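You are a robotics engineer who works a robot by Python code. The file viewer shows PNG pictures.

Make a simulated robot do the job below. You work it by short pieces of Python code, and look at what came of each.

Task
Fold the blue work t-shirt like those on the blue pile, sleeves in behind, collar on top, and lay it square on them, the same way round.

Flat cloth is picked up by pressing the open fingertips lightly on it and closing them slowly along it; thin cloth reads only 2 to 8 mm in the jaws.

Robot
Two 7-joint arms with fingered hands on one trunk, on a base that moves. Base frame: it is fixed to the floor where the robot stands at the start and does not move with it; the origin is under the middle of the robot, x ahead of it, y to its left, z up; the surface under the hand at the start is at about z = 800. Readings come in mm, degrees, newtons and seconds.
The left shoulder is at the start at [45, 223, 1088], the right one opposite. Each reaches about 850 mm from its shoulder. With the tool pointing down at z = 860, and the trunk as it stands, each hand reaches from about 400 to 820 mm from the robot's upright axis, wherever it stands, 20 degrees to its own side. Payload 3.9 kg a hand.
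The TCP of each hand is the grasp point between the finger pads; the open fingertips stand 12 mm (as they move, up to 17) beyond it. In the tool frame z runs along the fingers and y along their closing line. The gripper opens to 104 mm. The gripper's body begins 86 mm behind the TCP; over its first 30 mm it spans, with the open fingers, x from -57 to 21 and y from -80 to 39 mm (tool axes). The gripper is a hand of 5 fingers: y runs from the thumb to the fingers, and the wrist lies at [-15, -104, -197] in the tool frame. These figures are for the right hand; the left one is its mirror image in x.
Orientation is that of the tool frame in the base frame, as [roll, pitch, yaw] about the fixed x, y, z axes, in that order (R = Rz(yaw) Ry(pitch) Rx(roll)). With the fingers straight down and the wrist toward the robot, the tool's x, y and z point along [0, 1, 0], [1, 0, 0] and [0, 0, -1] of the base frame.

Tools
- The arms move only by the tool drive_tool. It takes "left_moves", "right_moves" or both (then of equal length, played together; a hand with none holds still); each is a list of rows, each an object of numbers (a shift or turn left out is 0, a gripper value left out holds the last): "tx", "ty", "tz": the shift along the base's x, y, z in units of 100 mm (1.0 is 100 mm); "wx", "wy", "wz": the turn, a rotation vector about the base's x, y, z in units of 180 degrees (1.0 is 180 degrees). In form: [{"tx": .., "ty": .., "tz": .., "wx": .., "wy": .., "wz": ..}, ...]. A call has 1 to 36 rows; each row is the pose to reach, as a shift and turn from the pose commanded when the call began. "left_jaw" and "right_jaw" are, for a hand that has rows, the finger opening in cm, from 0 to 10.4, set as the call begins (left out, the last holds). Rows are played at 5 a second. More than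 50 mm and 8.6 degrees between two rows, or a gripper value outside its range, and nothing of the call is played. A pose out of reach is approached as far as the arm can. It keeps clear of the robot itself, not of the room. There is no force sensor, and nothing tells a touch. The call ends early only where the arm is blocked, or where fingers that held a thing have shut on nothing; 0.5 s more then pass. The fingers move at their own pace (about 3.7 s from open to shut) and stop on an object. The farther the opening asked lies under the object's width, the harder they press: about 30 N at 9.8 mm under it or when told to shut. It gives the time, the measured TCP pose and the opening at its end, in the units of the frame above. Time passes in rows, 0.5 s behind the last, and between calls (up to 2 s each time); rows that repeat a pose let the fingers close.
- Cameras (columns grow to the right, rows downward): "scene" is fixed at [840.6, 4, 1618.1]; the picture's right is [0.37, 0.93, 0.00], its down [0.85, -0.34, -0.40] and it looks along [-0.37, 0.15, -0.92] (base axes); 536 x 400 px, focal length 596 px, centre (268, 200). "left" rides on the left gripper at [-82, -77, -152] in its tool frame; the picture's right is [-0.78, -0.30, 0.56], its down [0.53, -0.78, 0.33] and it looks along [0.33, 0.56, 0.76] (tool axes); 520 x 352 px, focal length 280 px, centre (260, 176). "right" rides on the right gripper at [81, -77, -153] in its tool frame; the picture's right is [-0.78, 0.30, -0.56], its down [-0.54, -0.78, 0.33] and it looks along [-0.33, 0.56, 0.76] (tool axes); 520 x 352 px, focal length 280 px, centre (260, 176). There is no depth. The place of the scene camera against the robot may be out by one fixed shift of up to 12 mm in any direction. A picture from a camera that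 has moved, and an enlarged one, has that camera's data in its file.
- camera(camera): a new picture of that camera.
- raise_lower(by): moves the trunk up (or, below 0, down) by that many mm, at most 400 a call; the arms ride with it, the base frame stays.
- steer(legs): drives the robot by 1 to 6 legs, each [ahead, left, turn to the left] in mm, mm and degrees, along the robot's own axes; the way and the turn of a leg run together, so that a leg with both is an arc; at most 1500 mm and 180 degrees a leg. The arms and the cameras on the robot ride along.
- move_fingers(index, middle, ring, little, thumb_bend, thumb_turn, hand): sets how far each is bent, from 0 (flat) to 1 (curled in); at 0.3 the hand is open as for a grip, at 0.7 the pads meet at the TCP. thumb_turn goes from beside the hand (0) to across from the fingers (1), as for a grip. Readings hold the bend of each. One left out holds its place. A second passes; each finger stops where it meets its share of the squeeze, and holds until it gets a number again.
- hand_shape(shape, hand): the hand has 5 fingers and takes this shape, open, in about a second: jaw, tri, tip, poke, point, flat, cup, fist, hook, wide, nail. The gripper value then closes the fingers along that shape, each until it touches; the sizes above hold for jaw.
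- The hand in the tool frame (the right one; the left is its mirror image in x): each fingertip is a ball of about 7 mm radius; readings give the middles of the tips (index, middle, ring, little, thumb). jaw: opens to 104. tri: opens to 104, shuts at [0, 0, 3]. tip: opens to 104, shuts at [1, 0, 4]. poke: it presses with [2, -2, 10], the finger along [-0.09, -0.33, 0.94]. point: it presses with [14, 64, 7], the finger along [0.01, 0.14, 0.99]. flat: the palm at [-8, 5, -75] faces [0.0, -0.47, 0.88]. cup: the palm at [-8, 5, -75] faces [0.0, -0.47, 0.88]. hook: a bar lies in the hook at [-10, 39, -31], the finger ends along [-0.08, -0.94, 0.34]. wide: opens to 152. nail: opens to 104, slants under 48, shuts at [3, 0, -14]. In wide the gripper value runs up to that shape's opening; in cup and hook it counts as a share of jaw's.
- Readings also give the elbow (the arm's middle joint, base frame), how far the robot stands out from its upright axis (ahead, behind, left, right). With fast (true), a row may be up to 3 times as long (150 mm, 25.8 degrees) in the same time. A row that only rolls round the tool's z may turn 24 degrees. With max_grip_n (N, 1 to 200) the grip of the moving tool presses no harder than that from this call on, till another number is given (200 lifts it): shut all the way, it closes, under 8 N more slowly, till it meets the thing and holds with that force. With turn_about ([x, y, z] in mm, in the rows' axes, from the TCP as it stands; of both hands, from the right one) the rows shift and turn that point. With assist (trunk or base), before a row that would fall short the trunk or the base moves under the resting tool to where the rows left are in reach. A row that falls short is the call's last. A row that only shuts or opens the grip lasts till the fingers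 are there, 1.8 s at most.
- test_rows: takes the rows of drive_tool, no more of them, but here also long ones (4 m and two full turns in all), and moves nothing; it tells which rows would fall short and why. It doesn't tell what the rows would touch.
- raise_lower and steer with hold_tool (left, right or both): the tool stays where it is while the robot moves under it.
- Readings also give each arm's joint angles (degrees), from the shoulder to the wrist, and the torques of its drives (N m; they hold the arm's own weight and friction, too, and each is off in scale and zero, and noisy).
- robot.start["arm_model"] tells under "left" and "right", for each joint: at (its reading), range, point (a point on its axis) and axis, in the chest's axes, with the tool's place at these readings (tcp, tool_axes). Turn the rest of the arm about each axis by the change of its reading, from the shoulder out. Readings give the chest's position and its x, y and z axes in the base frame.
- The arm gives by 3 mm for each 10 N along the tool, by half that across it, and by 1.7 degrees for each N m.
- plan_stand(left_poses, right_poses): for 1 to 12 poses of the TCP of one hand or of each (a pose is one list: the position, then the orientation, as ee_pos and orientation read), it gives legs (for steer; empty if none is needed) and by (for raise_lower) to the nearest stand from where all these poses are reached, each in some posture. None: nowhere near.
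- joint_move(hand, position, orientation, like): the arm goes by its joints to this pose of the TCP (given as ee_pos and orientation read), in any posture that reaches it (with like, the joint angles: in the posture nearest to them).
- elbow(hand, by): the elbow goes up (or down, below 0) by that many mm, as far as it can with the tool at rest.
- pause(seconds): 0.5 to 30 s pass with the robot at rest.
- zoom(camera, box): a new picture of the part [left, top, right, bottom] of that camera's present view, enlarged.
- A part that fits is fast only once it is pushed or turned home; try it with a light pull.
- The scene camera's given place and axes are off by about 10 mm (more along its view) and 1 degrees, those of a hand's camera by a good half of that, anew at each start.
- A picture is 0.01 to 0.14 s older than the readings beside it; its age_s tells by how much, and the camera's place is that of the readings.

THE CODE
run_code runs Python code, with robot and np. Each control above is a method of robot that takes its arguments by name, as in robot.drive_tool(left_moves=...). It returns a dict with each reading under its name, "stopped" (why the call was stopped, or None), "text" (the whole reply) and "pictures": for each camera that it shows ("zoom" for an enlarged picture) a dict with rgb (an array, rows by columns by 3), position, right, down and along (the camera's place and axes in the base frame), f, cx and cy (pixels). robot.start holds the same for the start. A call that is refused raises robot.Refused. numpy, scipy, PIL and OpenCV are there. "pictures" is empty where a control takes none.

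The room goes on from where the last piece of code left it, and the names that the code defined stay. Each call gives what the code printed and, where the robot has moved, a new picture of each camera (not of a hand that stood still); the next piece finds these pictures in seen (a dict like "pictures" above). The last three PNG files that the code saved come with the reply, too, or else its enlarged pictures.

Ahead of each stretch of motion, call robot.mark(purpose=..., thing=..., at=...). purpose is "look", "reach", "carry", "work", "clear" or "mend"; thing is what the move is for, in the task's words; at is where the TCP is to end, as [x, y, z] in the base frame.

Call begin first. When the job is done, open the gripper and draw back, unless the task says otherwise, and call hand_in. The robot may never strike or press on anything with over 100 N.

Request:
begin()

```text
The code runs in /workdir/runs/start0.
time: 0.0
left_ee_pos: [493.0, 268.5, 1080.5]
left_orientation: [-179.9, 0.0, 90.0]
left_gripper_width: 103.6
left_shape: jaw
left_bend: [0.3, 0.3, 0.3, 0.3, 0.3, 0.97]
left_fingertips: [[-6.7, 58.0, 2.9], [11.2, 58.6, 3.9], [28.1, 59.9, 0.4], [42.5, 57.4, -18.5], [-0.5, -59.6, 1.2]]
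left_joint angles: [104.6, 57.7, -62.4, 109.5, 76.3, -97.0, 47.3]
left_joint torques: [12.48, -1.57, 6.87, -0.84, -0.48, 0.42, 0.11]
left_elbow: [232.0, 491.0, 1122.0]
right_ee_pos: [479.9, -156.9, 1067.4]
right_orientation: [-179.8, -0.2, 89.8]
right_gripper_width: 103.6
right_shape: jaw
right_bend: [0.3, 0.3, 0.3, 0.3, 0.3, 0.97]
right_fingertips: [[5.8, 58.7, 2.3], [-11.2, 58.8, 3.7], [-28.5, 58.9, 0.0], [-43.1, 56.2, -18.8], [0.0, -59.1, 2.3]]
right_joint angles: [111.0, 44.5, -72.3, 113.9, -104.2, 97.5, -113.8]
right_joint torques: [13.18, -1.42, 5.0, -2.14, -0.71, -0.24, 0.37]
right_elbow: [283.0, -439.0, 1154.0]
trunk travel left (down, up): [-208.0, 183.0]
robot x, y, heading: [-2.5, 2.1, -0.1]
stands out: [570.0, 410.0, 570.0, 510.0]
chest position: [6.6, 0.5, 1092.0]
chest axes: [[0.9925, 0.0, -0.1219], [0.0, 1.0, -0.0005], [0.1219, 0.0005, 0.9925]]
at 0 s; pictures: scene, right, left
```

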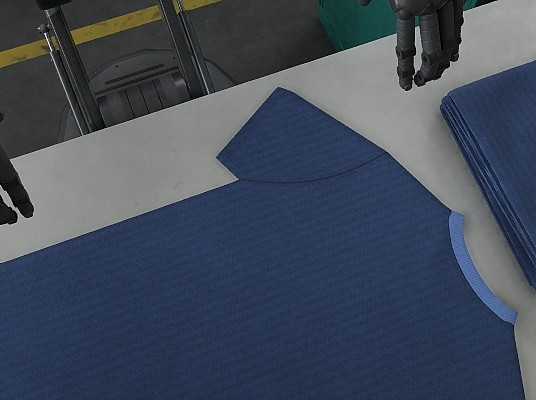

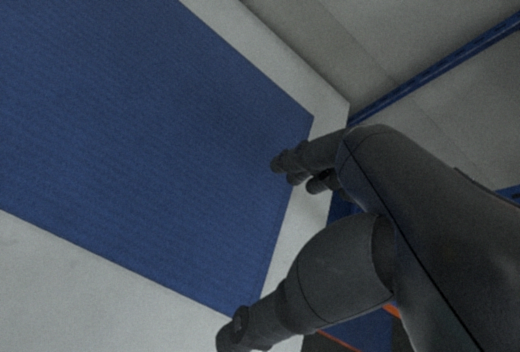

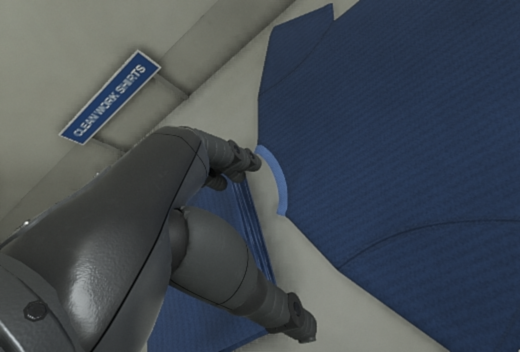

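```python
import numpy as np, cv2, json
from PIL import Image
S=robot.start
print(S.keys())
print(S.get('arm_model'))
for k,p in S['pictures'].items():
    print(k,{a:(b if a!='rgb' else b.shape) for a,b in p.items()})
def ray(p,u,v):
    d=np.array(p['along'])+np.array(p['right'])*(u-p['cx'])/p['f']+np.array(p['down'])*(v-p['cy'])/p['f']
    return np.array(p['position'],float),d
def px2w(p,u,v,z=800):
    o,d=ray(p,u,v); t=(z-o[2])/d[2]; return o+t*d
def w2px(p,P):
    d=np.asarray(P,float)-np.array(p['position'])
    a=d@np.array(p['along'])
    return np.stack([p['cx']+p['f']*(d@np.array(p['right']))/a, p['cy']+p['f']*(d@np.array(p['down']))/a, a],-1)
def ortho(p,z=800,xr=(200,1300),yr=(-700,900),s=0.7):
    # image: up = +x, left = +y
    xs=np.arange(xr[1],xr[0],-1/s); ys=np.arange(yr[1],yr[0],-1/s)
    X,Y=np.meshgrid(xs,ys,indexing='ij')
    q=w2px(p,np.stack([X,Y,np.full_like(X,z)],-1))
    u=q[...,0].astype(np.float32); v=q[...,1].astype(np.float32)
    u[q[...,2]<=0]=-100
    im=cv2.remap(np.ascontiguousarray(p['rgb']),u,v,cv2.INTER_LINEAR)
    return im
def grid(im,xr,yr,s,step=100):
    im=im.copy()
    for x in range(int(np.ceil(xr[0]/step)*step),int(xr[1])+1,step):
        r=int((xr[1]-x)*s); cv2.line(im,(0,r),(im.shape[1],r),(255,255,0),1) if False else None
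        for y in range(int(np.ceil(yr[0]/step)*step),int(yr[1])+1,step):
            c=int((yr[1]-y)*s); cv2.drawMarker(im,(c,r),(255,255,0),cv2.MARKER_CROSS,6,1)
        cv2.putText(im,str(x),(2,r+4),0,0.4,(255,80,80),1)
    for y in range(int(np.ceil(yr[0]/step)*step),int(yr[1])+1,step):
        c=int((yr[1]-y)*s); cv2.putText(im,str(y),(c-14,12),0,0.4,(255,80,80),1)
    return im
def so(p,name,z=800,xr=(200,1300),yr=(-700,900),s=0.7,step=100,gain=1.0):
    im=ortho(p,z,xr,yr,s); im=np.clip(im*gain,0,255).astype(np.uint8)
    Image.fromarray(grid(im,xr,yr,s,step)).save(name)
for k in ['scene','left','right']:
    so(S['pictures'][k],f'o_{k}.png',gain=1.4)
```

```text
dict_keys(['stopped', 'text', 'time', 'left_ee_pos', 'left_orientation', 'left_gripper_width', 'left_shape', 'left_bend', 'left_fingertips', 'left_joint angles', 'left_joint torques', 'left_elbow', 'right_ee_pos', 'right_orientation', 'right_gripper_width', 'right_shape', 'right_bend', 'right_fingertips', 'right_joint angles', 'right_joint torques', 'right_elbow', 'trunk travel left (down, up)', 'robot x, y, heading', 'stands out', 'chest position', 'chest axes', 'pictures', 'arm_model'])
{'left': {'at': [104.57, 57.72, -62.44, 109.51, 76.32, -97.0, 47.26], 'range': [[-66.0, 170.0], [-23.0, 147.0], [-147.0, 147.0], [2.0, 144.0], [-164.0, 164.0], [-115.0, 115.0], [-172.0, 172.0]], 'point': [[38.2, 153.0, 0.5], [38.2, 222.5, 0.6], [89.0, 305.6, 13.9], [219.6, 490.0, 57.7], [272.2, 432.3, 118.2], [354.6, 282.4, 232.4], [392.8, 282.4, 192.8]], 'axis': [[0.0001, -1.0, -0.0005], [-0.253, -0.0005, 0.9675], [-0.5167, -0.8454, -0.1355], [0.6028, -0.2468, -0.7588], [-0.4005, 0.7289, -0.5552], [-0.528, -0.6788, -0.5103], [-0.6945, -0.0006, 0.7195]], 'slides': [False, False, False, False, False, False, False], 'tcp':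 [482.2, 267.5, 49.3], 'tool_axes': [[-0.0006, 1.0, 0.0003], [0.9926, 0.0005, 0.1217], [0.1217, 0.0004, -0.9926]]}, 'right': {'at': [111.03, 44.52, -72.32, 113.87, -104.23, 97.47, -113.85], 'range': [[-66.0, 170.0], [-23.0, 147.0], [-147.0, 147.0], [2.0, 144.0], [-164.0, 164.0], [-115.0, 115.0], [-172.0, 172.0]], 'point': [[38.2, -154.0, 0.4], [38.2, -223.6, 0.4], [103.6, -292.5, 25.6], [266.4, -439.7, 94.9], [302.2, -359.4, 140.2], [343.4, -173.4, 217.5], [381.6, -173.3, 177.8]], 'axis': [[0.0001, -1.0, -0.0005], [0.3604, 0.0004, -0.9328], [0.6652, -0.7012, 0.2566], [-0.5419, -0.2169, 0.8119], [0.2006, 0.9048, 0.3756], [-0.6579, 0.4085, -0.6327], [0.6936, 0.0016, -0.7203]], 'slides': [False, False, False, False, False, False, False], 'tcp': [470.9, -157.9, 34.3], 'tool_axes': [[0.0022, 1.0, 0.0043], [0.9927, -0.0027, 0.1205], [0.1205, 0.004, -0.9927]]}}
scene {'position': array([ 840.6,    4. , 1618.1]), 'right': array([0.373 , 0.9278, 0.    ]), 'down': array([ 0.8514, -0.3422, -0.3976]), 'along': array([-0.3689,  0.1483, -0.9176]), 'f': 595.7, 'cx': 268.0, 'cy': 200.0, 'age_s': 0.039, 'rgb': (400, 536, 3)}
right {'position': array([ 404.4,  -75.9, 1219.5]), 'right': array([ 0.2968, -0.7782,  0.5534]), 'down': array([-0.7803, -0.5317, -0.3292]), 'along': array([ 0.5505, -0.3341, -0.765 ]), 'f': 279.9, 'cx': 260.0, 'cy': 176.0, 'age_s': 0.036, 'rgb': (352, 520, 3)}
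left {'position': array([ 416. ,  186. , 1232.6]), 'right': array([-0.2985, -0.7769, -0.5544]), 'down': array([-0.7783,  0.5344, -0.3296]), 'along': array([ 0.5523,  0.3331, -0.7641]), 'f': 279.9, 'cx': 260.0, 'cy': 176.0, 'age_s': 0.051, 'rgb': (352, 520, 3)}
at 0 s; pictures: o_scene.png, o_left.png, o_right.png
```

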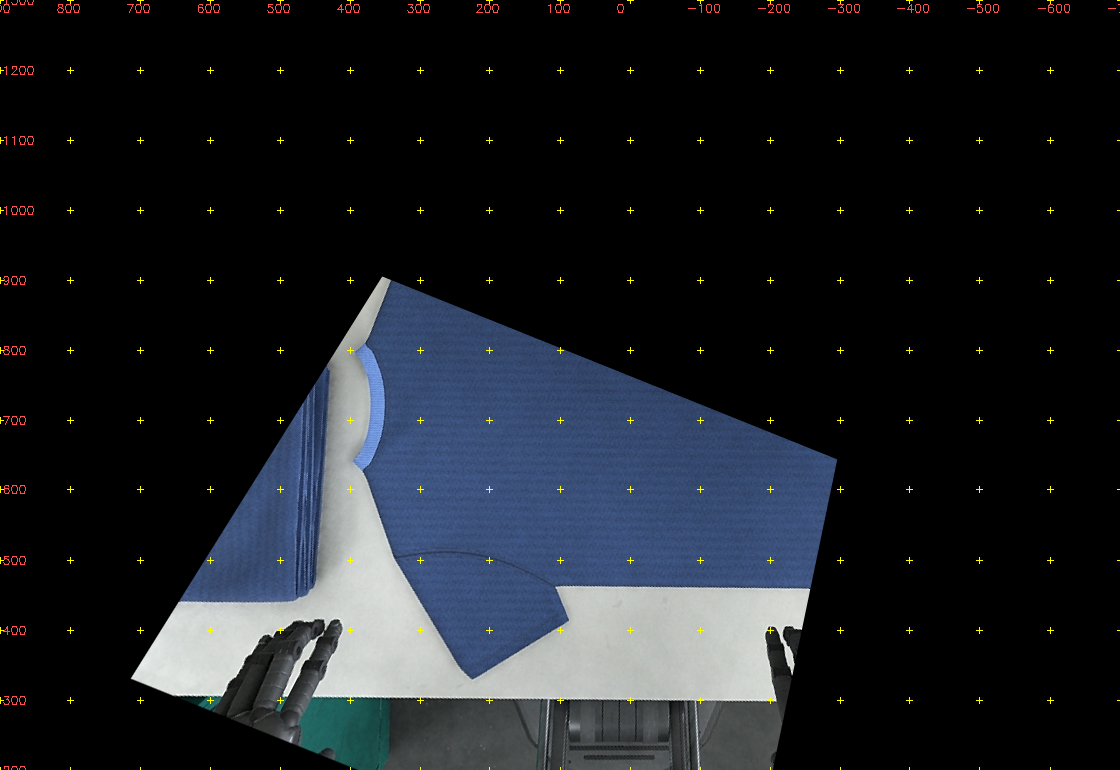

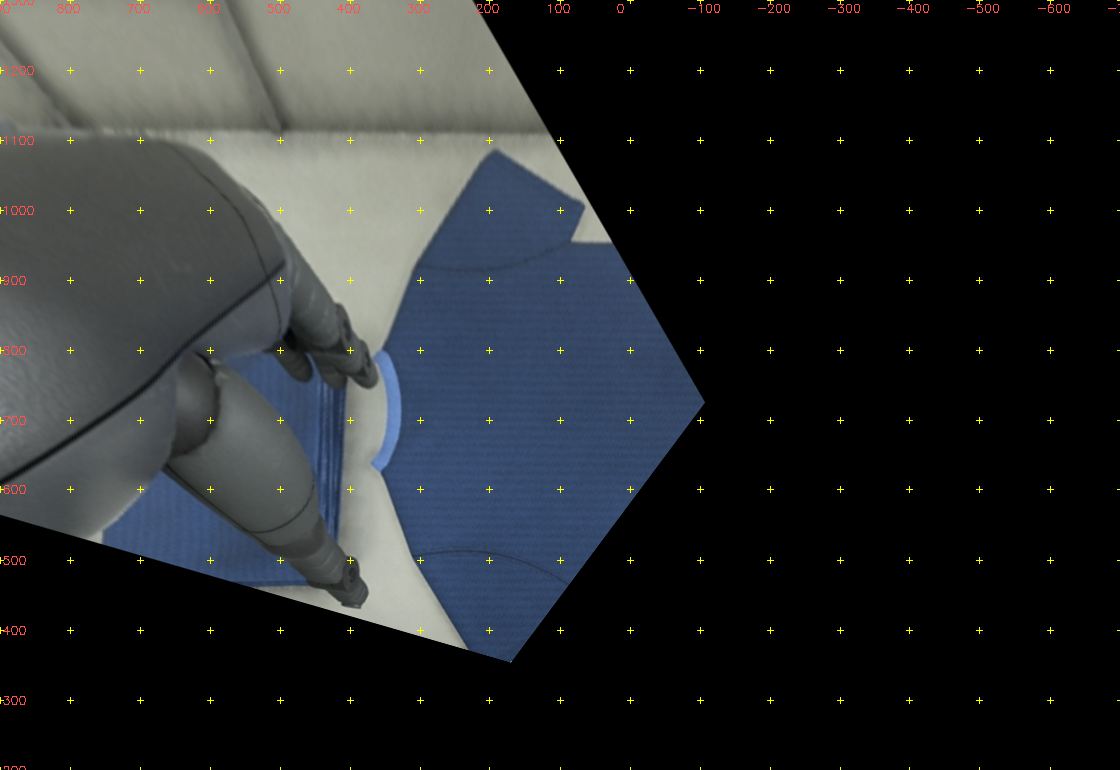

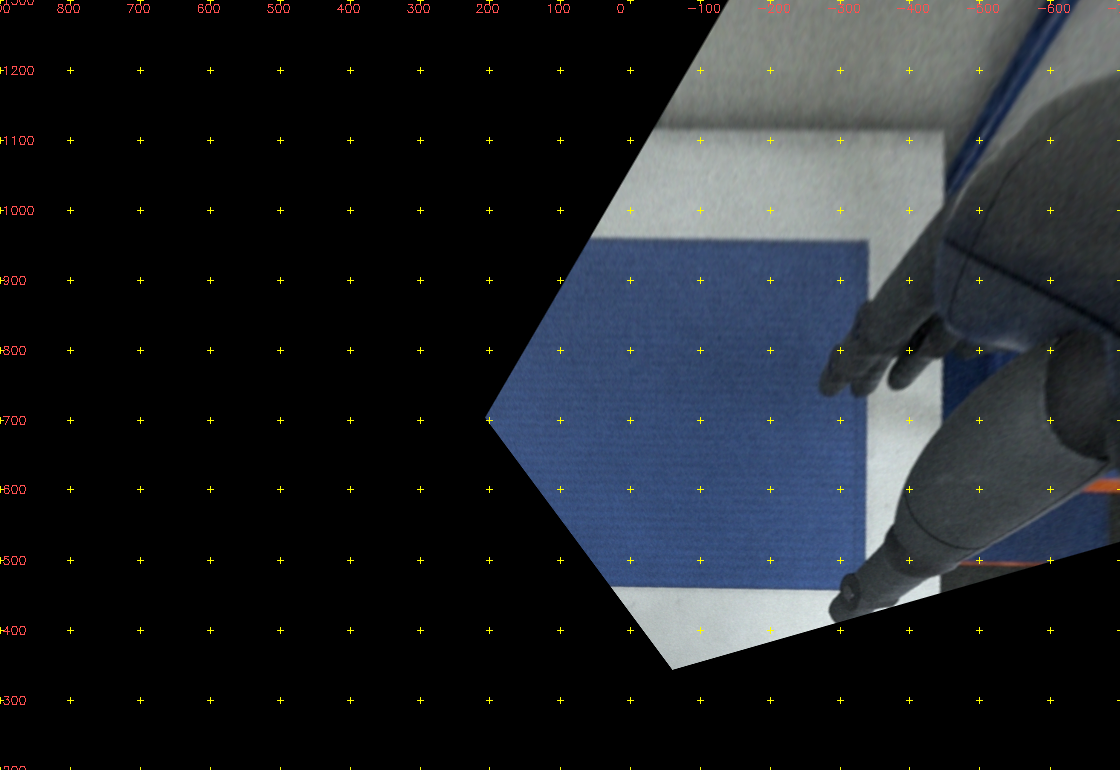

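```python
z1=robot.zoom(camera='scene',box=[386,40,536,340])
z2=robot.zoom(camera='left',box=[120,120,340,352])
z3=robot.zoom(camera='left',box=[0,0,520,352])
for i,z in enumerate([z1,z2,z3]):
    p=z['pictures']['zoom']; print(p['rgb'].shape,p['f'],p['cx'],p['cy'])
    Image.fromarray(np.clip(p['rgb']*1.5,0,255).astype(np.uint8)).save(f'z{i}.png')
```

```text
(400, 536, 3) 794.3 178.7 213.3
(352, 520, 3) 424.7 305.5 85.0
(352, 520, 3) 279.9 260.0 176.0
at 0 s; pictures: z0.png, z1.png, z2.png
```

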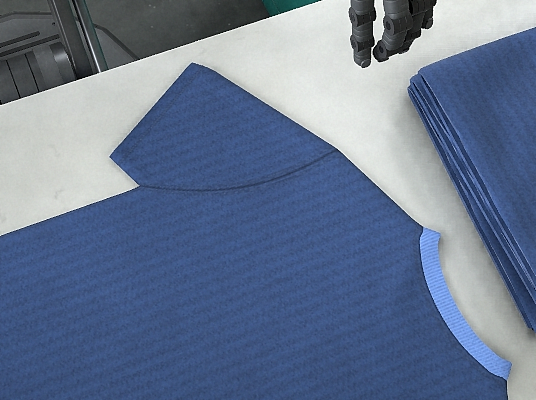

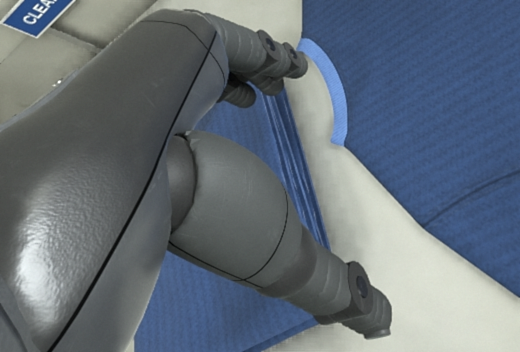

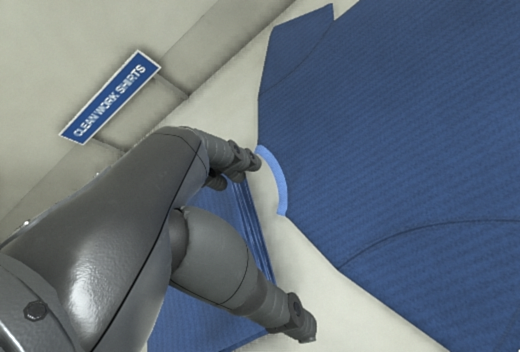

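```python
z1=robot.zoom(camera='scene',box=[430,60,536,140])
z2=robot.zoom(camera='scene',box=[430,215,536,295])
z3=robot.zoom(camera='left',box=[130,260,300,352])
for i,z in enumerate([z1,z2,z3]):
    p=z['pictures']['zoom']; print(p['rgb'].shape,p['f'],p['cx'],p['cy'])
    Image.fromarray(np.clip(p['rgb']*1.7,0,255).astype(np.uint8)).resize((1072,int(1072*p['rgb'].shape[0]/p['rgb'].shape[1])),Image.BICUBIC).save(f'z{i}.png')
```

```text
(400, 536, 3) 2978.6 -804.0 700.0
(400, 536, 3) 2978.6 -804.0 -75.0
(352, 520, 3) 856.2 397.6 -186.4
at 0 s; pictures: z0.png, z1.png, z2.png
```

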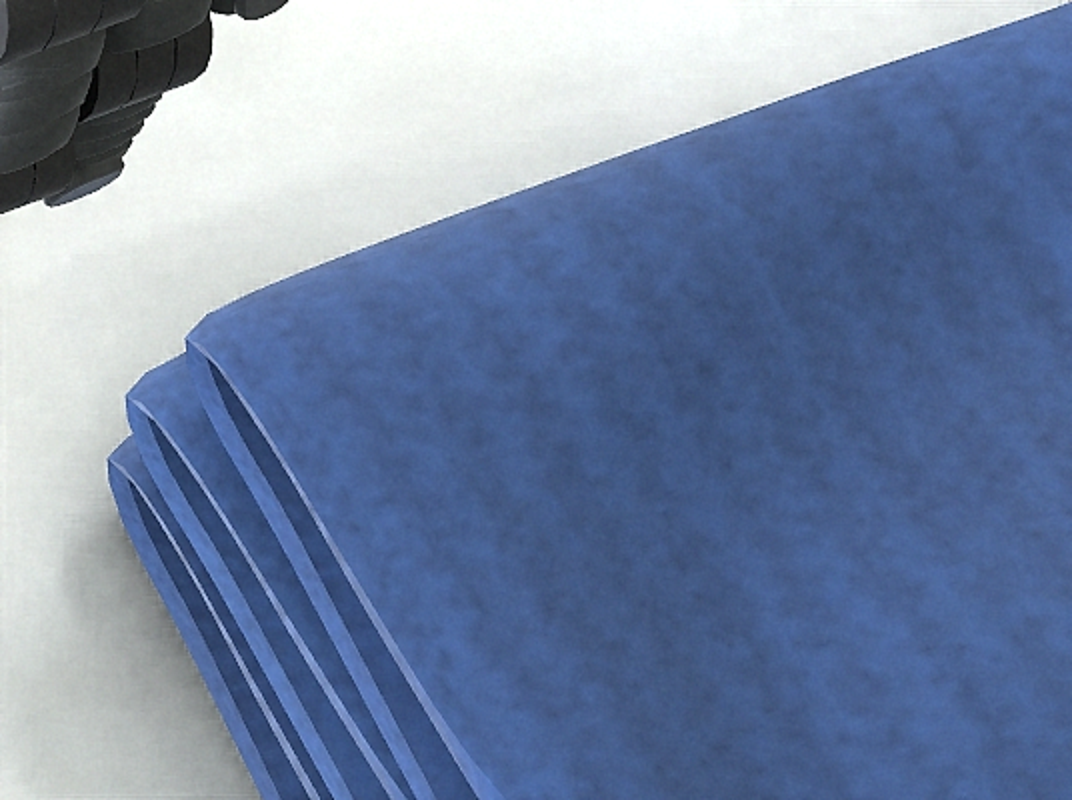

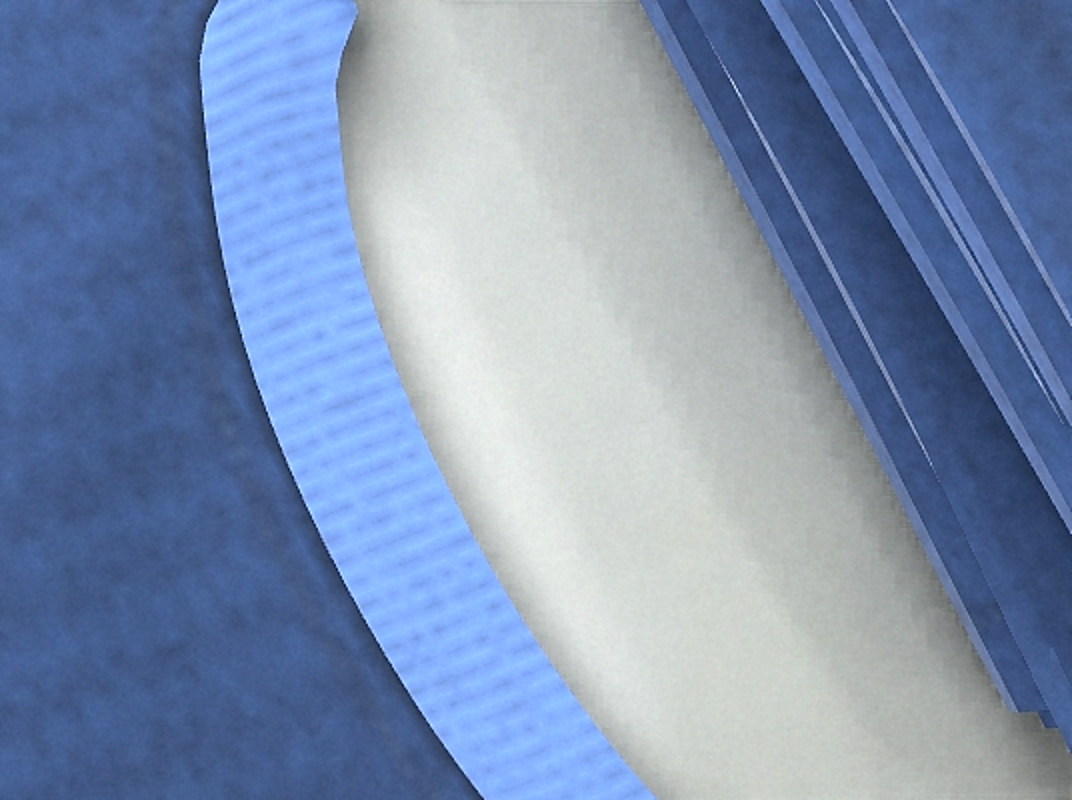

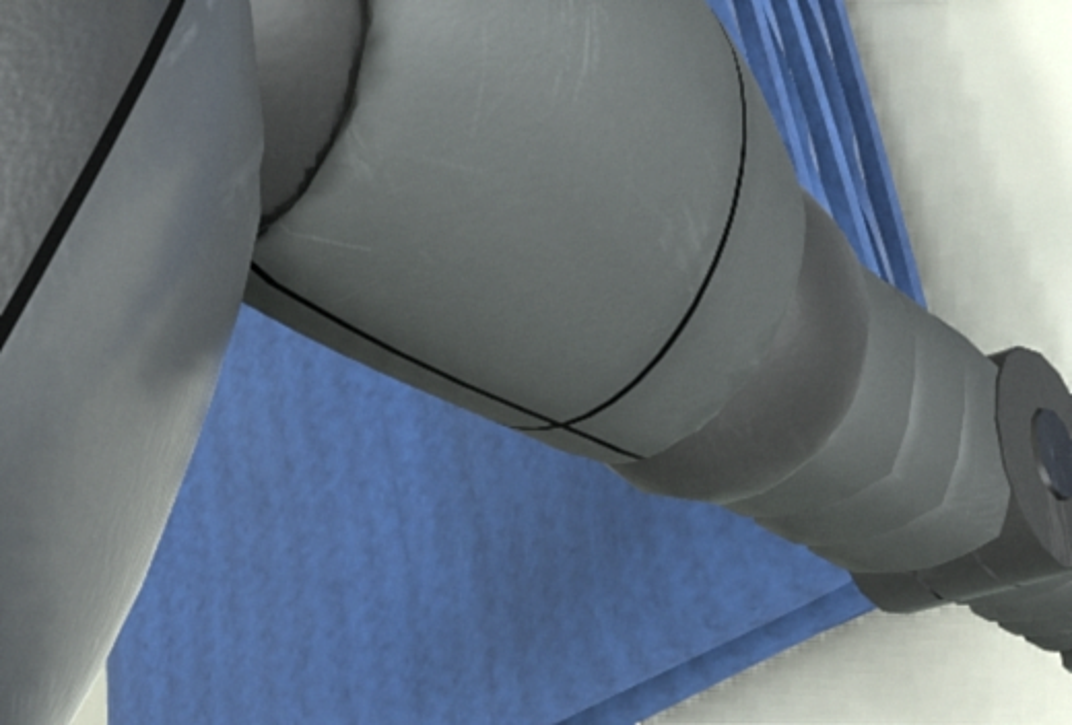

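```python
for x in [850,900,950,1000,1040]:
    r=robot.plan_stand(left_poses=[[x,200,812,180,0,90],[650,200,812,180,0,90]],right_poses=[[min(x,930),-310,812,180,0,90],[770,-310,812,180,0,90]])
    print(x,r['text'])
r=robot.plan_stand(left_poses=[[380,200,812,180,0,90],[760,200,812,180,0,90]],right_poses=[[490,-310,812,180,0,90],[650,-310,812,180,0,90]])
print(r)
z=robot.zoom(camera='scene',box=[20,0,260,180])
Image.fromarray(np.clip(z['pictures']['zoom']['rgb']*2.0,0,255).astype(np.uint8)).resize((1072,800),Image.BICUBIC).save('z0.png')
z=robot.zoom(camera='right',box=[260,100,520,352])
Image.fromarray(np.clip(z['pictures']['zoom']['rgb']*1.6,0,255).astype(np.uint8)).resize((1040,704),Image.BICUBIC).save('z1.png')
```

```text
850 legs: [[225.0, 0.0, 0.0]]
by: 0.0
900 legs: [[300.0, -75.0, 0.0]]
by: 100.0
950 legs: [[300.0, -75.0, 0.0]]
by: 100.0
1000 legs: [[300.0, -75.0, 0.0], [0.0, 0.0, -15.0]]
by: 100.0
1040 legs: [[300.0, -75.0, 0.0], [0.0, 0.0, -15.0]]
by: 100.0
{'stopped': None, 'text': 'legs: [[150.0, -150.0, 0.0], [0.0, 0.0, -15.0]]\nby: 100.0', 'legs': [[150.0, -150.0, 0.0], [0.0, 0.0, -15.0]], 'by': 100.0, 'pictures': {}}
at 0 s; pictures: scene, z0.png, z1.png
```

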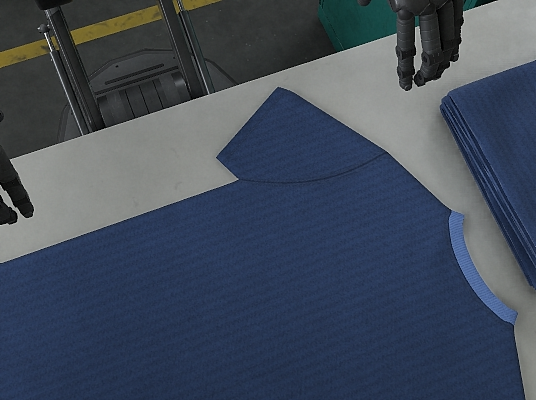

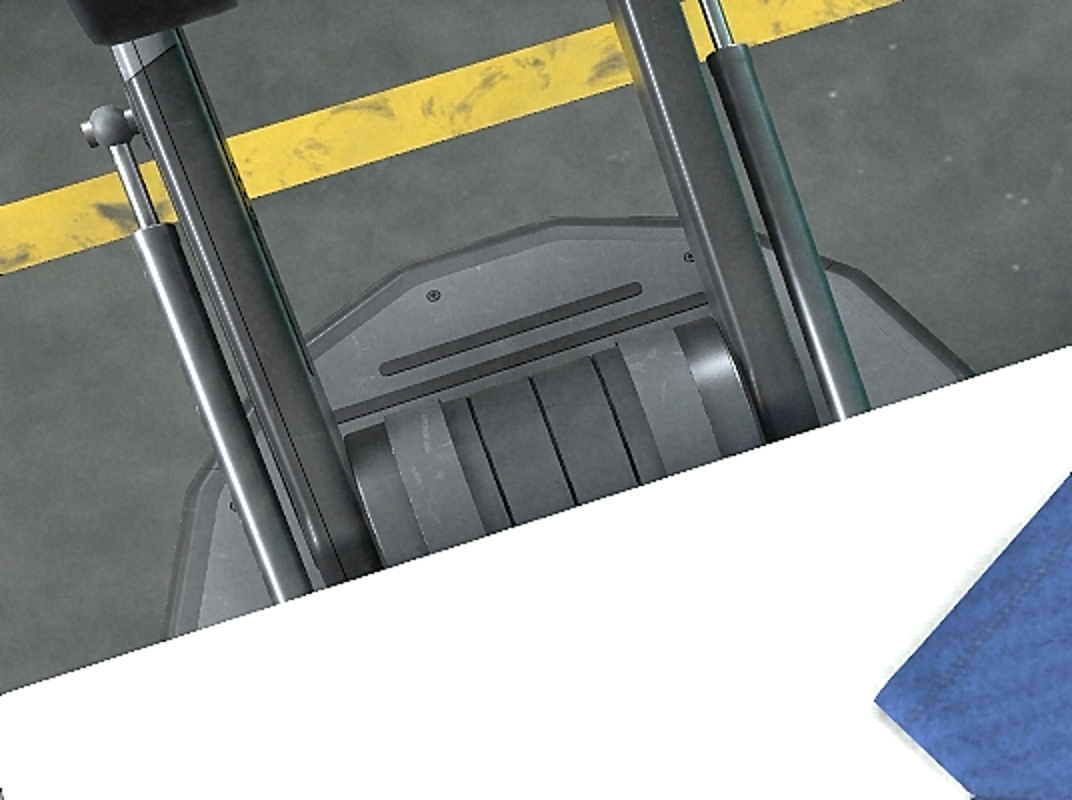

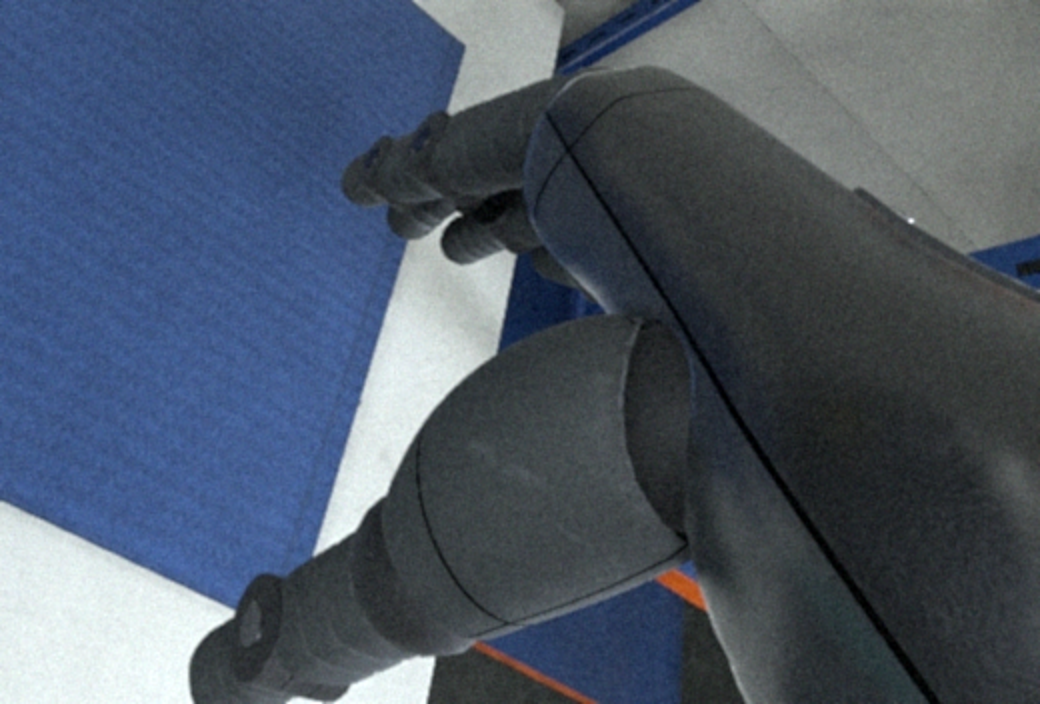

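```python
from scipy.spatial.transform import Rotation as Rot, Slerp
from scipy.optimize import least_squares
AM=S['arm_model']
def Rm(rpy): return Rot.from_euler('xyz',rpy,degrees=True).as_matrix()
def rpy(R): return Rot.from_matrix(R).as_euler('xyz',degrees=True)
def Rz(a): return Rot.from_euler('z',a,degrees=True).as_matrix()
def Ry(a): return Rot.from_euler('y',a,degrees=True).as_matrix()
def Rx(a): return Rot.from_euler('x',a,degrees=True).as_matrix()
R0=Rm([180,0,90])
def fk(h,q,chest=None):
    m=AM[h]; R=np.eye(3); t=np.zeros(3); pts=[]
    for i in range(7):
        a=np.array(m['axis'][i]); a/=np.linalg.norm(a); p=np.array(m['point'][i])
        pts.append(R@p+t)
        Ri=Rot.from_rotvec(a*np.radians(q[i]-m['at'][i])).as_matrix()
        t=t+R@(p-Ri@p); R=R@Ri
    P=R@np.array(m['tcp'])+t; Rt=R@np.array(m['tool_axes']).T
    if chest is not None:
        c,A=chest; P=c+A@P; Rt=A@Rt; pts=[c+A@p for p in pts]
    return P,Rt,pts
def chest_of(r): return np.array(r['chest position']),np.array(r['chest axes']).T
ch=chest_of(S)
for h in ['left','right']:
    P,Rt,pts=fk(h,S[h+'_joint angles'],ch); print(P,rpy(Rt),np.round(pts))
def row(p0,R_0,p,R):
    d=(np.array(p,float)-p0)/100; w=Rot.from_matrix(R@R_0.T).as_rotvec()/np.pi
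    return dict(tx=float(d[0]),ty=float(d[1]),tz=float(d[2]),wx=float(w[0]),wy=float(w[1]),wz=float(w[2]))
cur={h:(np.array(S[h+'_ee_pos']),Rm(S[h+'_orientation'])) for h in ['left','right']}
def T(h,poses):
    rows=[row(*cur[h],p,R) for p,R in poses]
    return robot.test_rows(**{h+'_moves':rows})['text']
for x in [360,400,750,800,850,900,950]:
    print(x,T('left',[([x,200,900],R0),([x,200,812],R0)]))
```

```text
[ 491.30861208  267.90570917 1082.53817633] [1.79936196e+02 4.48726730e-02 9.00596327e+01] [[  45.  154. 1088.]
 [  45.  223. 1088.]
 [  97.  306. 1095.]
 [ 232.  490. 1122.]
 [ 291.  433. 1176.]
 [ 387.  283. 1280.]
 [ 420.  283. 1236.]]
[ 477.87526018 -157.16760614 1068.49824639] [-179.86978653   -0.21162401   89.84953701] [[  45. -153. 1088.]
 [  45. -223. 1088.]
 [ 113. -292. 1105.]
 [ 283. -439. 1154.]
 [ 324. -359. 1194.]
 [ 374. -173. 1266.]
 [ 407. -173. 1222.]]
360 left hand would fall short: row 1, 2 (row 1: joint 4 at its end (1 is at the shoulder); short by 36.0 mm and 0.0 degrees; the last pose is in reach with the trunk moved by 50.0 mm; with assist the robot looks for a place from which the rows are in reach)
left fingertips at the last pose, as now bent (base frame): [[417.0, 194.0, 810.0], [418.0, 211.0, 809.0], [419.0, 228.0, 813.0], [416.0, 243.0, 832.0], [300.0, 199.0, 811.0]]
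400 every row is in reach
left fingertips at the last pose, as now bent (base frame): [[457.0, 194.0, 810.0], [458.0, 211.0, 809.0], [459.0, 228.0, 813.0], [456.0, 243.0, 832.0], [340.0, 199.0, 811.0]]
750 every row is in reach
left fingertips at the last pose, as now bent (base frame): [[807.0, 194.0, 810.0], [808.0, 211.0, 809.0], [809.0, 228.0, 813.0], [806.0, 243.0, 832.0], [690.0, 199.0, 811.0]]
800 left hand would fall short: row 1, 2 (row 1: the arm is stretched; short by 22.0 mm and 0.0 degrees; the last pose is in reach with the trunk moved by -150.0 mm; with assist the robot looks for a place from which the rows are in reach)
left fingertips at the last pose, as now bent (base frame): [[857.0, 194.0, 810.0], [858.0, 211.0, 809.0], [859.0, 228.0, 813.0], [856.0, 243.0, 832.0], [740.0, 199.0, 811.0]]
850 left hand would fall short: row 1, 2 (row 1: the arm is stretched; short by 79.0 mm and 0.0 degrees; the last pose is in reach with the trunk moved by -200.0 mm; with assist the robot looks for a place from which the rows are in reach)
left fingertips at the last pose, as now bent (base frame): [[907.0, 194.0, 810.0], [908.0, 211.0, 809.0], [909.0, 228.0, 813.0], [906.0, 243.0, 832.0], [790.0, 199.0, 811.0]]
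900 left hand would fall short: row 1, 2 (row 1: the arm is stretched; short by 135.0 mm and 0.0 degrees; no clear posture reaches the last pose from here; it does with the base 100.0 mm ahead and 0.0 to the left and the trunk moved by -150.0; with assist the robot looks for a place from which the rows are in reach)
left fingertips at the last pose, as now bent (base frame): [[957.0, 194.0, 810.0], [958.0, 211.0, 809.0], [959.0, 228.0, 813.0], [956.0, 243.0, 832.0], [840.0, 199.0, 811.0]]
950 left hand would fall short: row 1, 2 (row 1: joint 4 at its end (1 is at the shoulder); short by 188.0 mm and 0.0 degrees; no clear posture reaches the last pose from here; it does with the base 200.0 mm ahead and 0.0 to the left and the trunk moved by -150.0; with assist the robot looks for a place from which the rows are in reach)
left fingertips at the last pose, as now bent (base frame): [[1007.0, 194.0, 810.0], [1008.0, 211.0, 809.0], [1009.0, 228.0, 813.0], [1006.0, 243.0, 832.0], [890.0, 199.0, 811.0]]
at 0 s; pictures: scene
```

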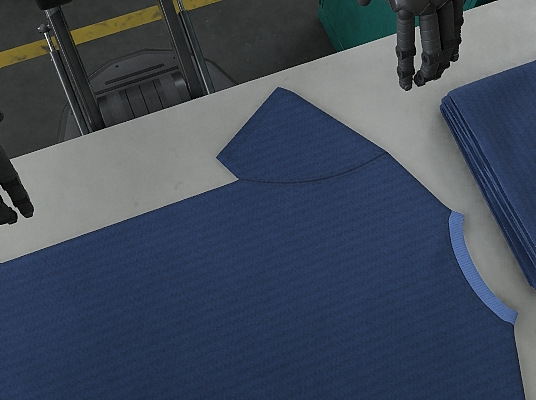

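```python
z=robot.zoom(camera='scene',box=[290,0,490,100])
Image.fromarray(np.clip(z['pictures']['zoom']['rgb']*2.0,0,255).astype(np.uint8)).resize((1072,800),Image.BICUBIC).save('z0.png')
PS=S['pictures']
for nm,k,uv in [('armpit n','scene',(239,180)),('cuff in n','scene',(217,157)),('cuff out n','scene',(279,87)),('shoulder n','scene',(387,152)),('neck n','scene',(452,211)),('neck f','scene',(514,325)),
  ('hem n','right',(254,318)),('hem f','right',(314,117)),('shoulder n','left',(338,268)),('neck n','left',(286,214)),('neck f','left',(258,146)),('cuff out f','left',(274,27)),('cuff in f','left',(333,3)),('armpit f','left',(334,19)),('shoulder f','left',(258,95))]:
    print(nm,k,[np.round(px2w(PS[k],*uv,z=zz)[:2]) for zz in (790,800,810)])
```

```text
armpit n scene [array([460., 109.]), array([465., 108.]), array([469., 106.])]
cuff in n scene [array([410.,  91.]), array([415.,  90.]), array([420.,  89.])]
cuff out n scene [array([326., 230.]), array([332., 228.]), array([338., 225.])]
shoulder n scene [array([501., 342.]), array([505., 338.]), array([509., 334.])]
neck n scene [array([628., 388.]), array([630., 383.]), array([633., 378.])]
neck f scene [array([811., 384.]), array([811., 380.]), array([811., 375.])]
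hem n right [array([ 472., -343.]), array([ 470., -337.]), array([ 469., -331.])]
hem f right [array([ 968., -347.]), array([ 955., -341.]), array([ 941., -335.])]
shoulder n left [array([508., 312.]), array([506., 309.]), array([504., 306.])]
neck n left [array([632., 358.]), array([627., 354.]), array([622., 350.])]
neck f left [array([805., 358.]), array([797., 354.]), array([788., 350.])]
cuff out f left [array([1099.,  193.]), array([1084.,  193.]), array([1068.,  193.])]
cuff in f left [array([1016.,   61.]), array([1002.,   63.]), array([989.,  66.])]
armpit f left [array([971.,  81.]), array([958.,  83.]), array([946.,  86.])]
shoulder f left [array([935., 309.]), array([923., 306.]), array([912., 303.])]
at 0 s; pictures: z0.png
```

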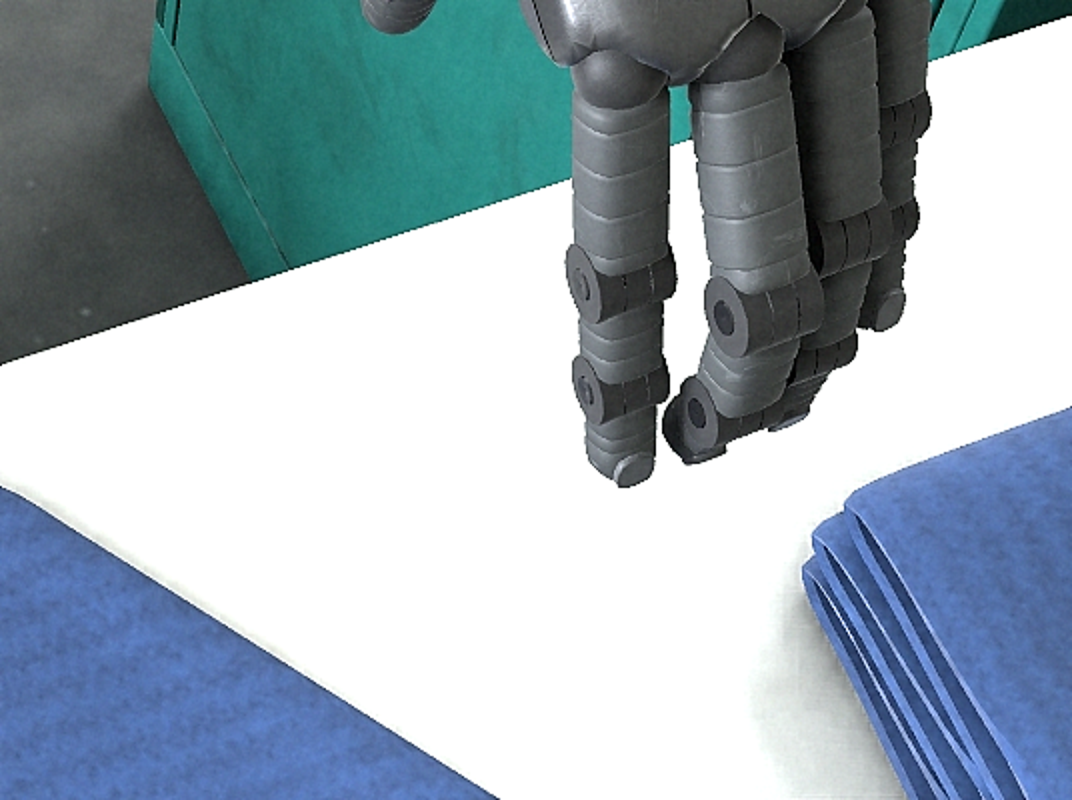

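```python
def tips(r,h):
    return np.array(r[h+'_ee_pos'])+np.array(r[h+'_fingertips'])@Rm(r[h+'_orientation']).T
def overlay(p,pts,name,gain=1.6,sc=2):
    im=np.clip(p['rgb']*gain,0,255).astype(np.uint8); im=cv2.resize(im,None,fx=sc,fy=sc,interpolation=cv2.INTER_CUBIC)
    for P in pts:
        u,v,a=w2px(p,P)
        if a>0: cv2.circle(im,(int(u*sc),int(v*sc)),max(2,int(7*p['f']/a*sc)),(255,0,0),1)
    Image.fromarray(im).save(name)
overlay(z['pictures']['zoom'],tips(S,'left'),'z0.png',2.0)
z2=robot.zoom(camera='scene',box=[0,130,160,250])
overlay(z2['pictures']['zoom'],tips(S,'right'),'z1.png',2.0)
overlay(PS['left'],tips(S,'left'),'z2.png')
print(tips(S,'left'),tips(S,'right'))
```

```text
[[ 550.99485021  261.8        1077.49877537]
 [ 551.59310397  279.7        1076.4977297 ]
 [ 552.89921064  296.6        1079.99545544]
 [ 550.43220115  311.         1098.89978997]
 [ 433.39799638  268.         1079.4040234 ]] [[ 538.61153249 -151.296199   1064.91537381]
 [ 538.64732074 -168.2914358  1063.45570073]
 [ 538.69980187 -185.60453318 1067.09491832]
 [ 536.01426623 -200.260816   1085.85315044]
 [ 420.79271717 -156.68636744 1065.30632427]]
at 0 s; pictures: z0.png, z1.png, z2.png
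```

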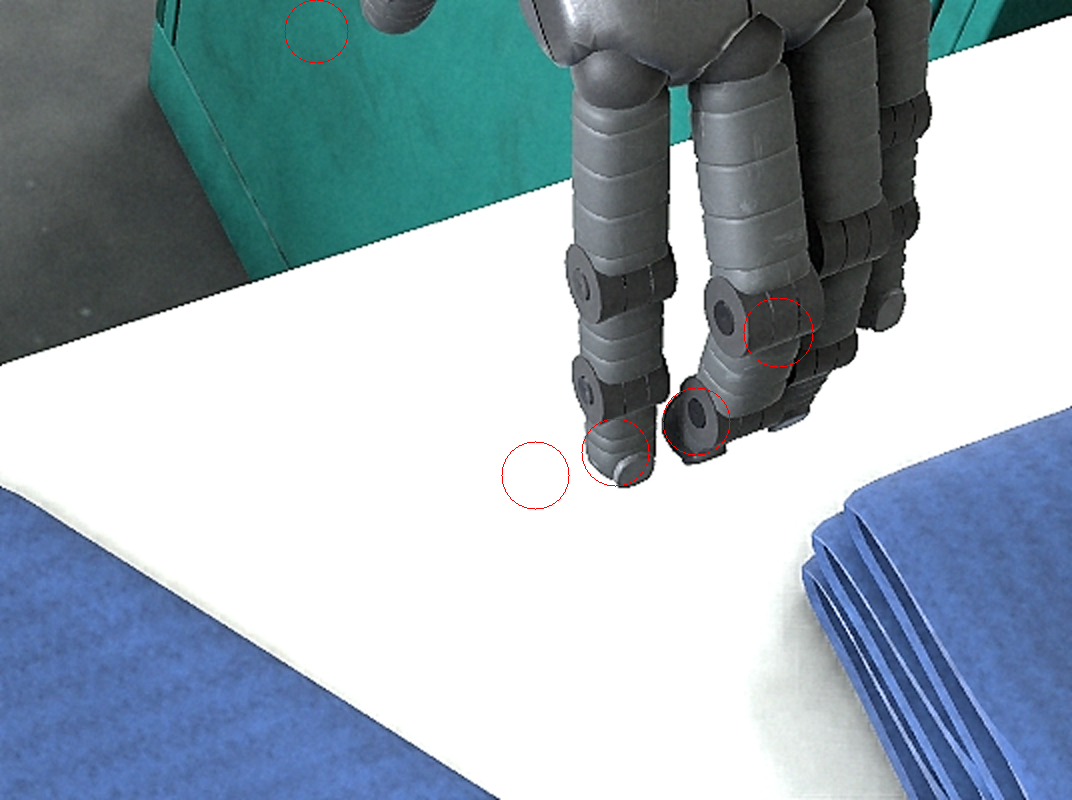

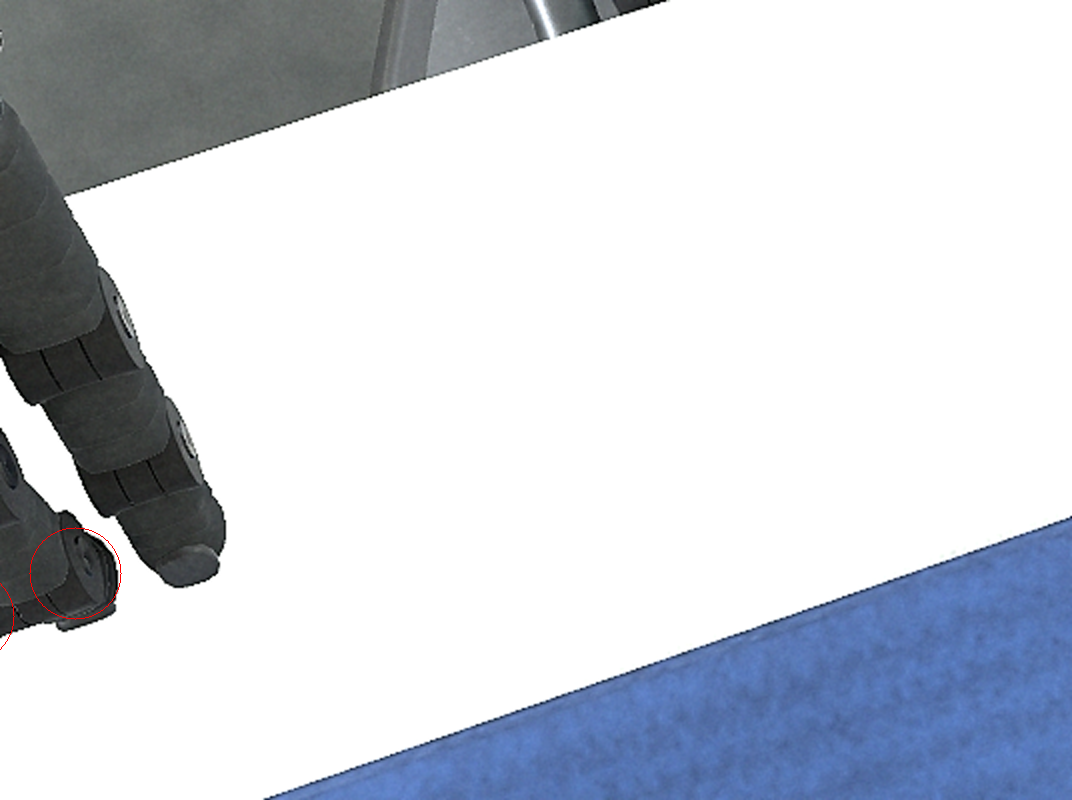

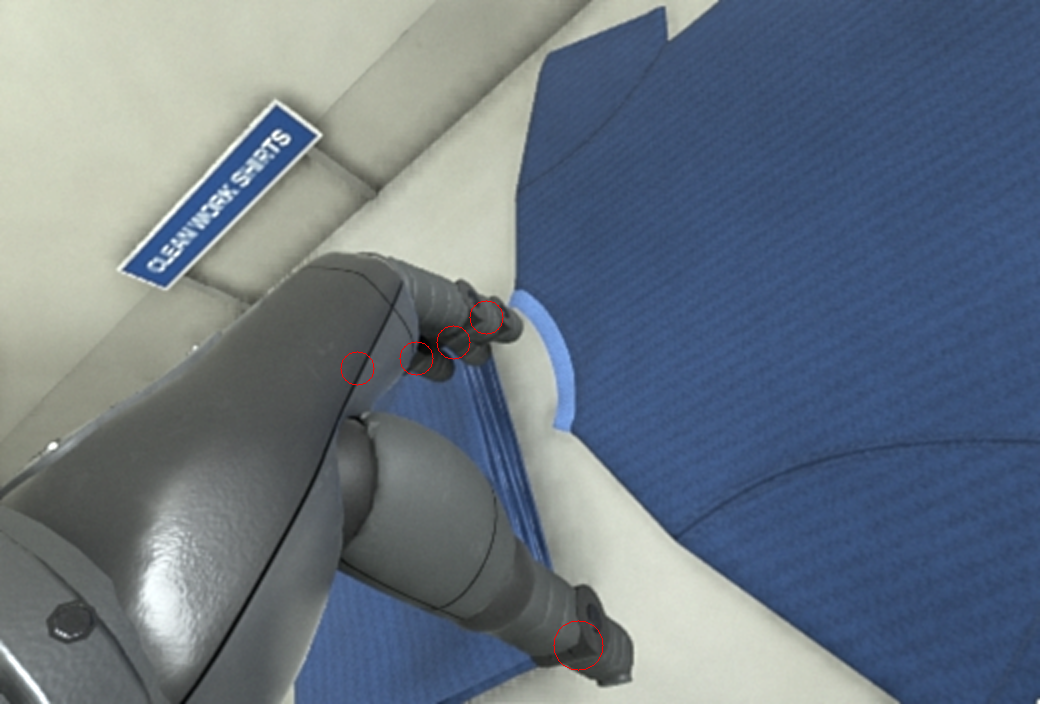

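```python
Z={}
def zm(key,cam,box,gain=1.6,pts=None,sc=2):
    p=robot.zoom(camera=cam,box=box)['pictures']['zoom']; Z[key]=p
    overlay(p,pts if pts is not None else [],f'{key}.png',gain,sc); return p
zm('l1','left',[200,130,360,238],1.8,tips(S,'left'))
zm('l2','left',[230,244,390,352],1.8,tips(S,'left'))
zm('l3','left',[230,0,390,108],1.8,tips(S,'left'));
```

```text
at 0 s; pictures: l1.png, l2.png, l3.png
```

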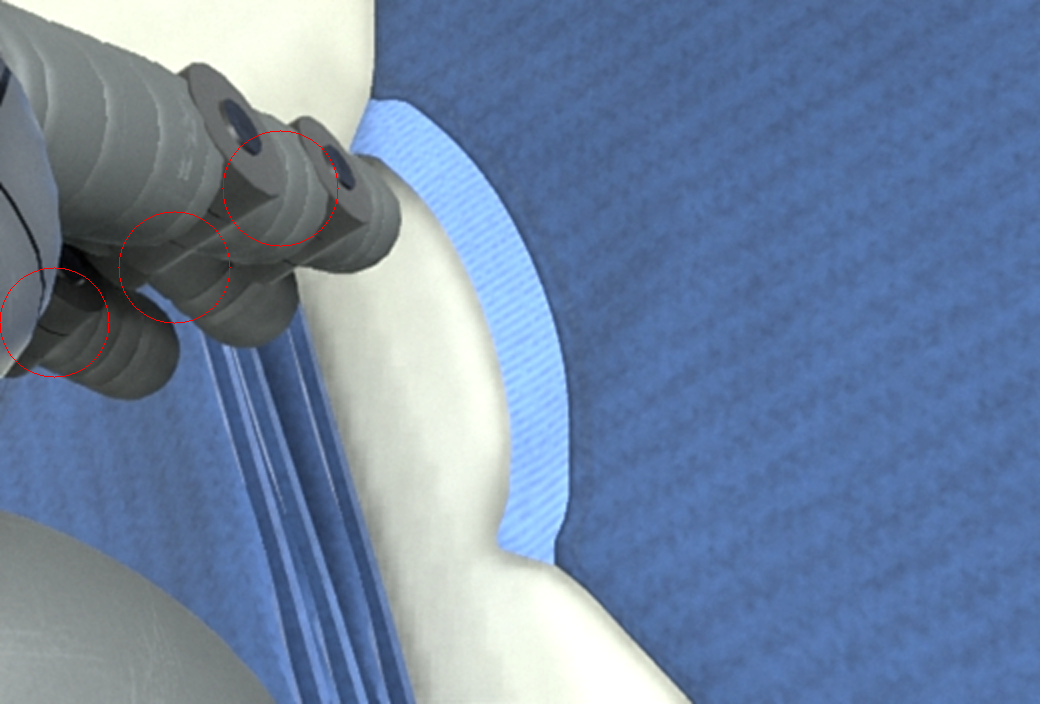

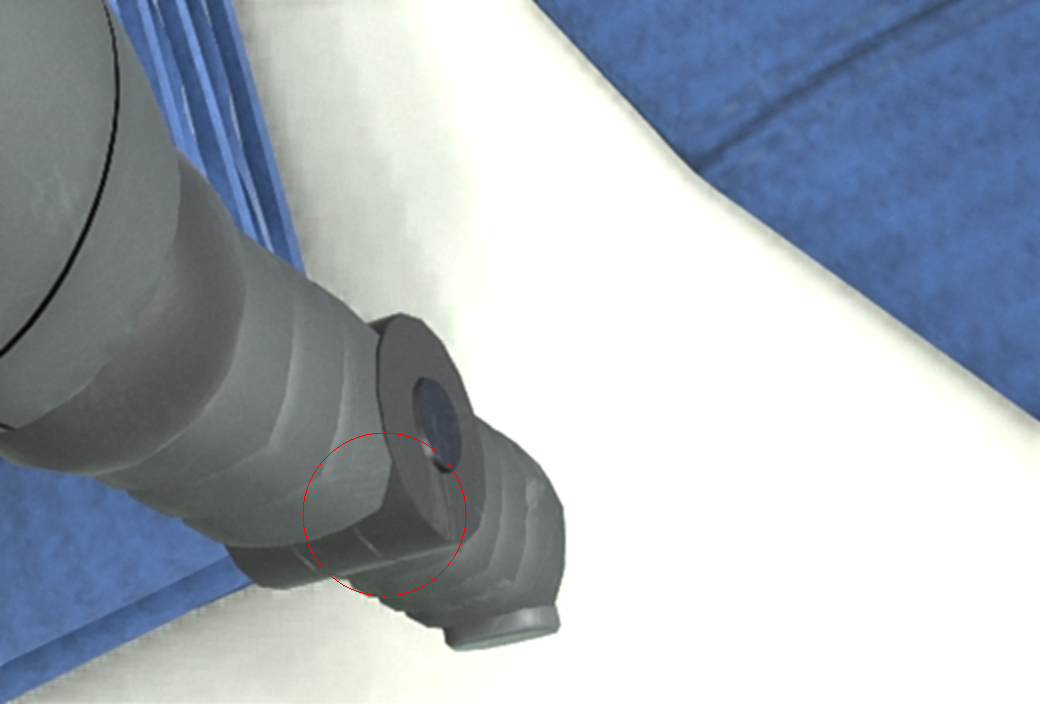

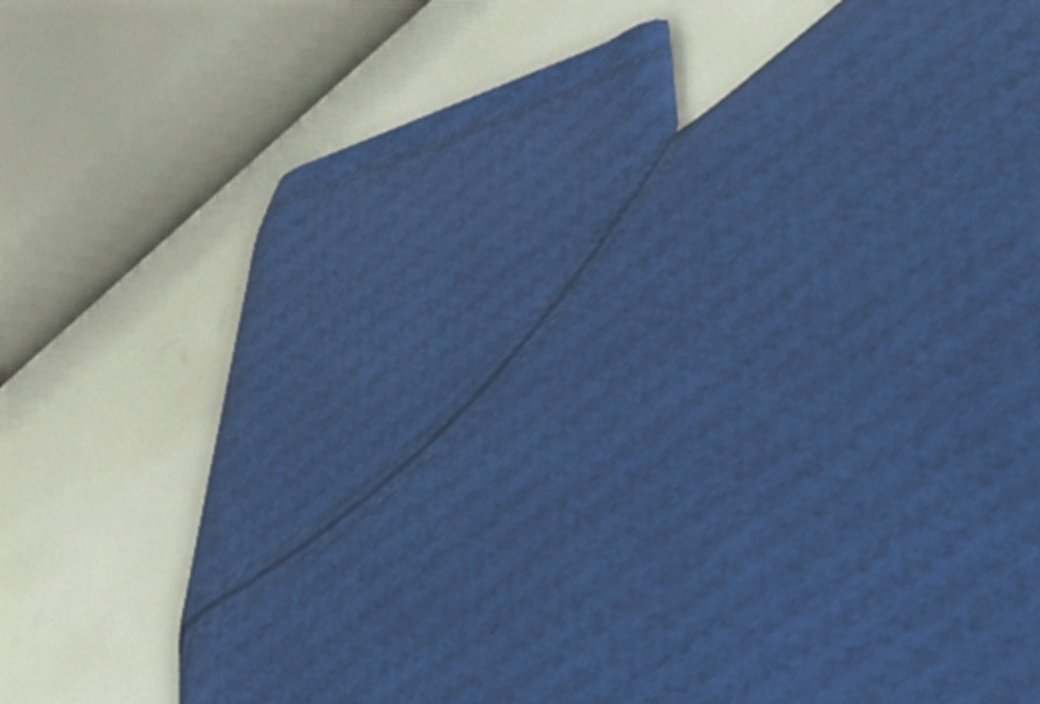

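```python
zm('r1','right',[220,95,380,203],1.8,tips(S,'right'))
zm('r2','right',[170,244,330,352],1.8,tips(S,'right'))
zm('s1','scene',[200,60,400,210],1.3,None);
```

```text
at 0 s; pictures: r1.png, r2.png, s1.png
```

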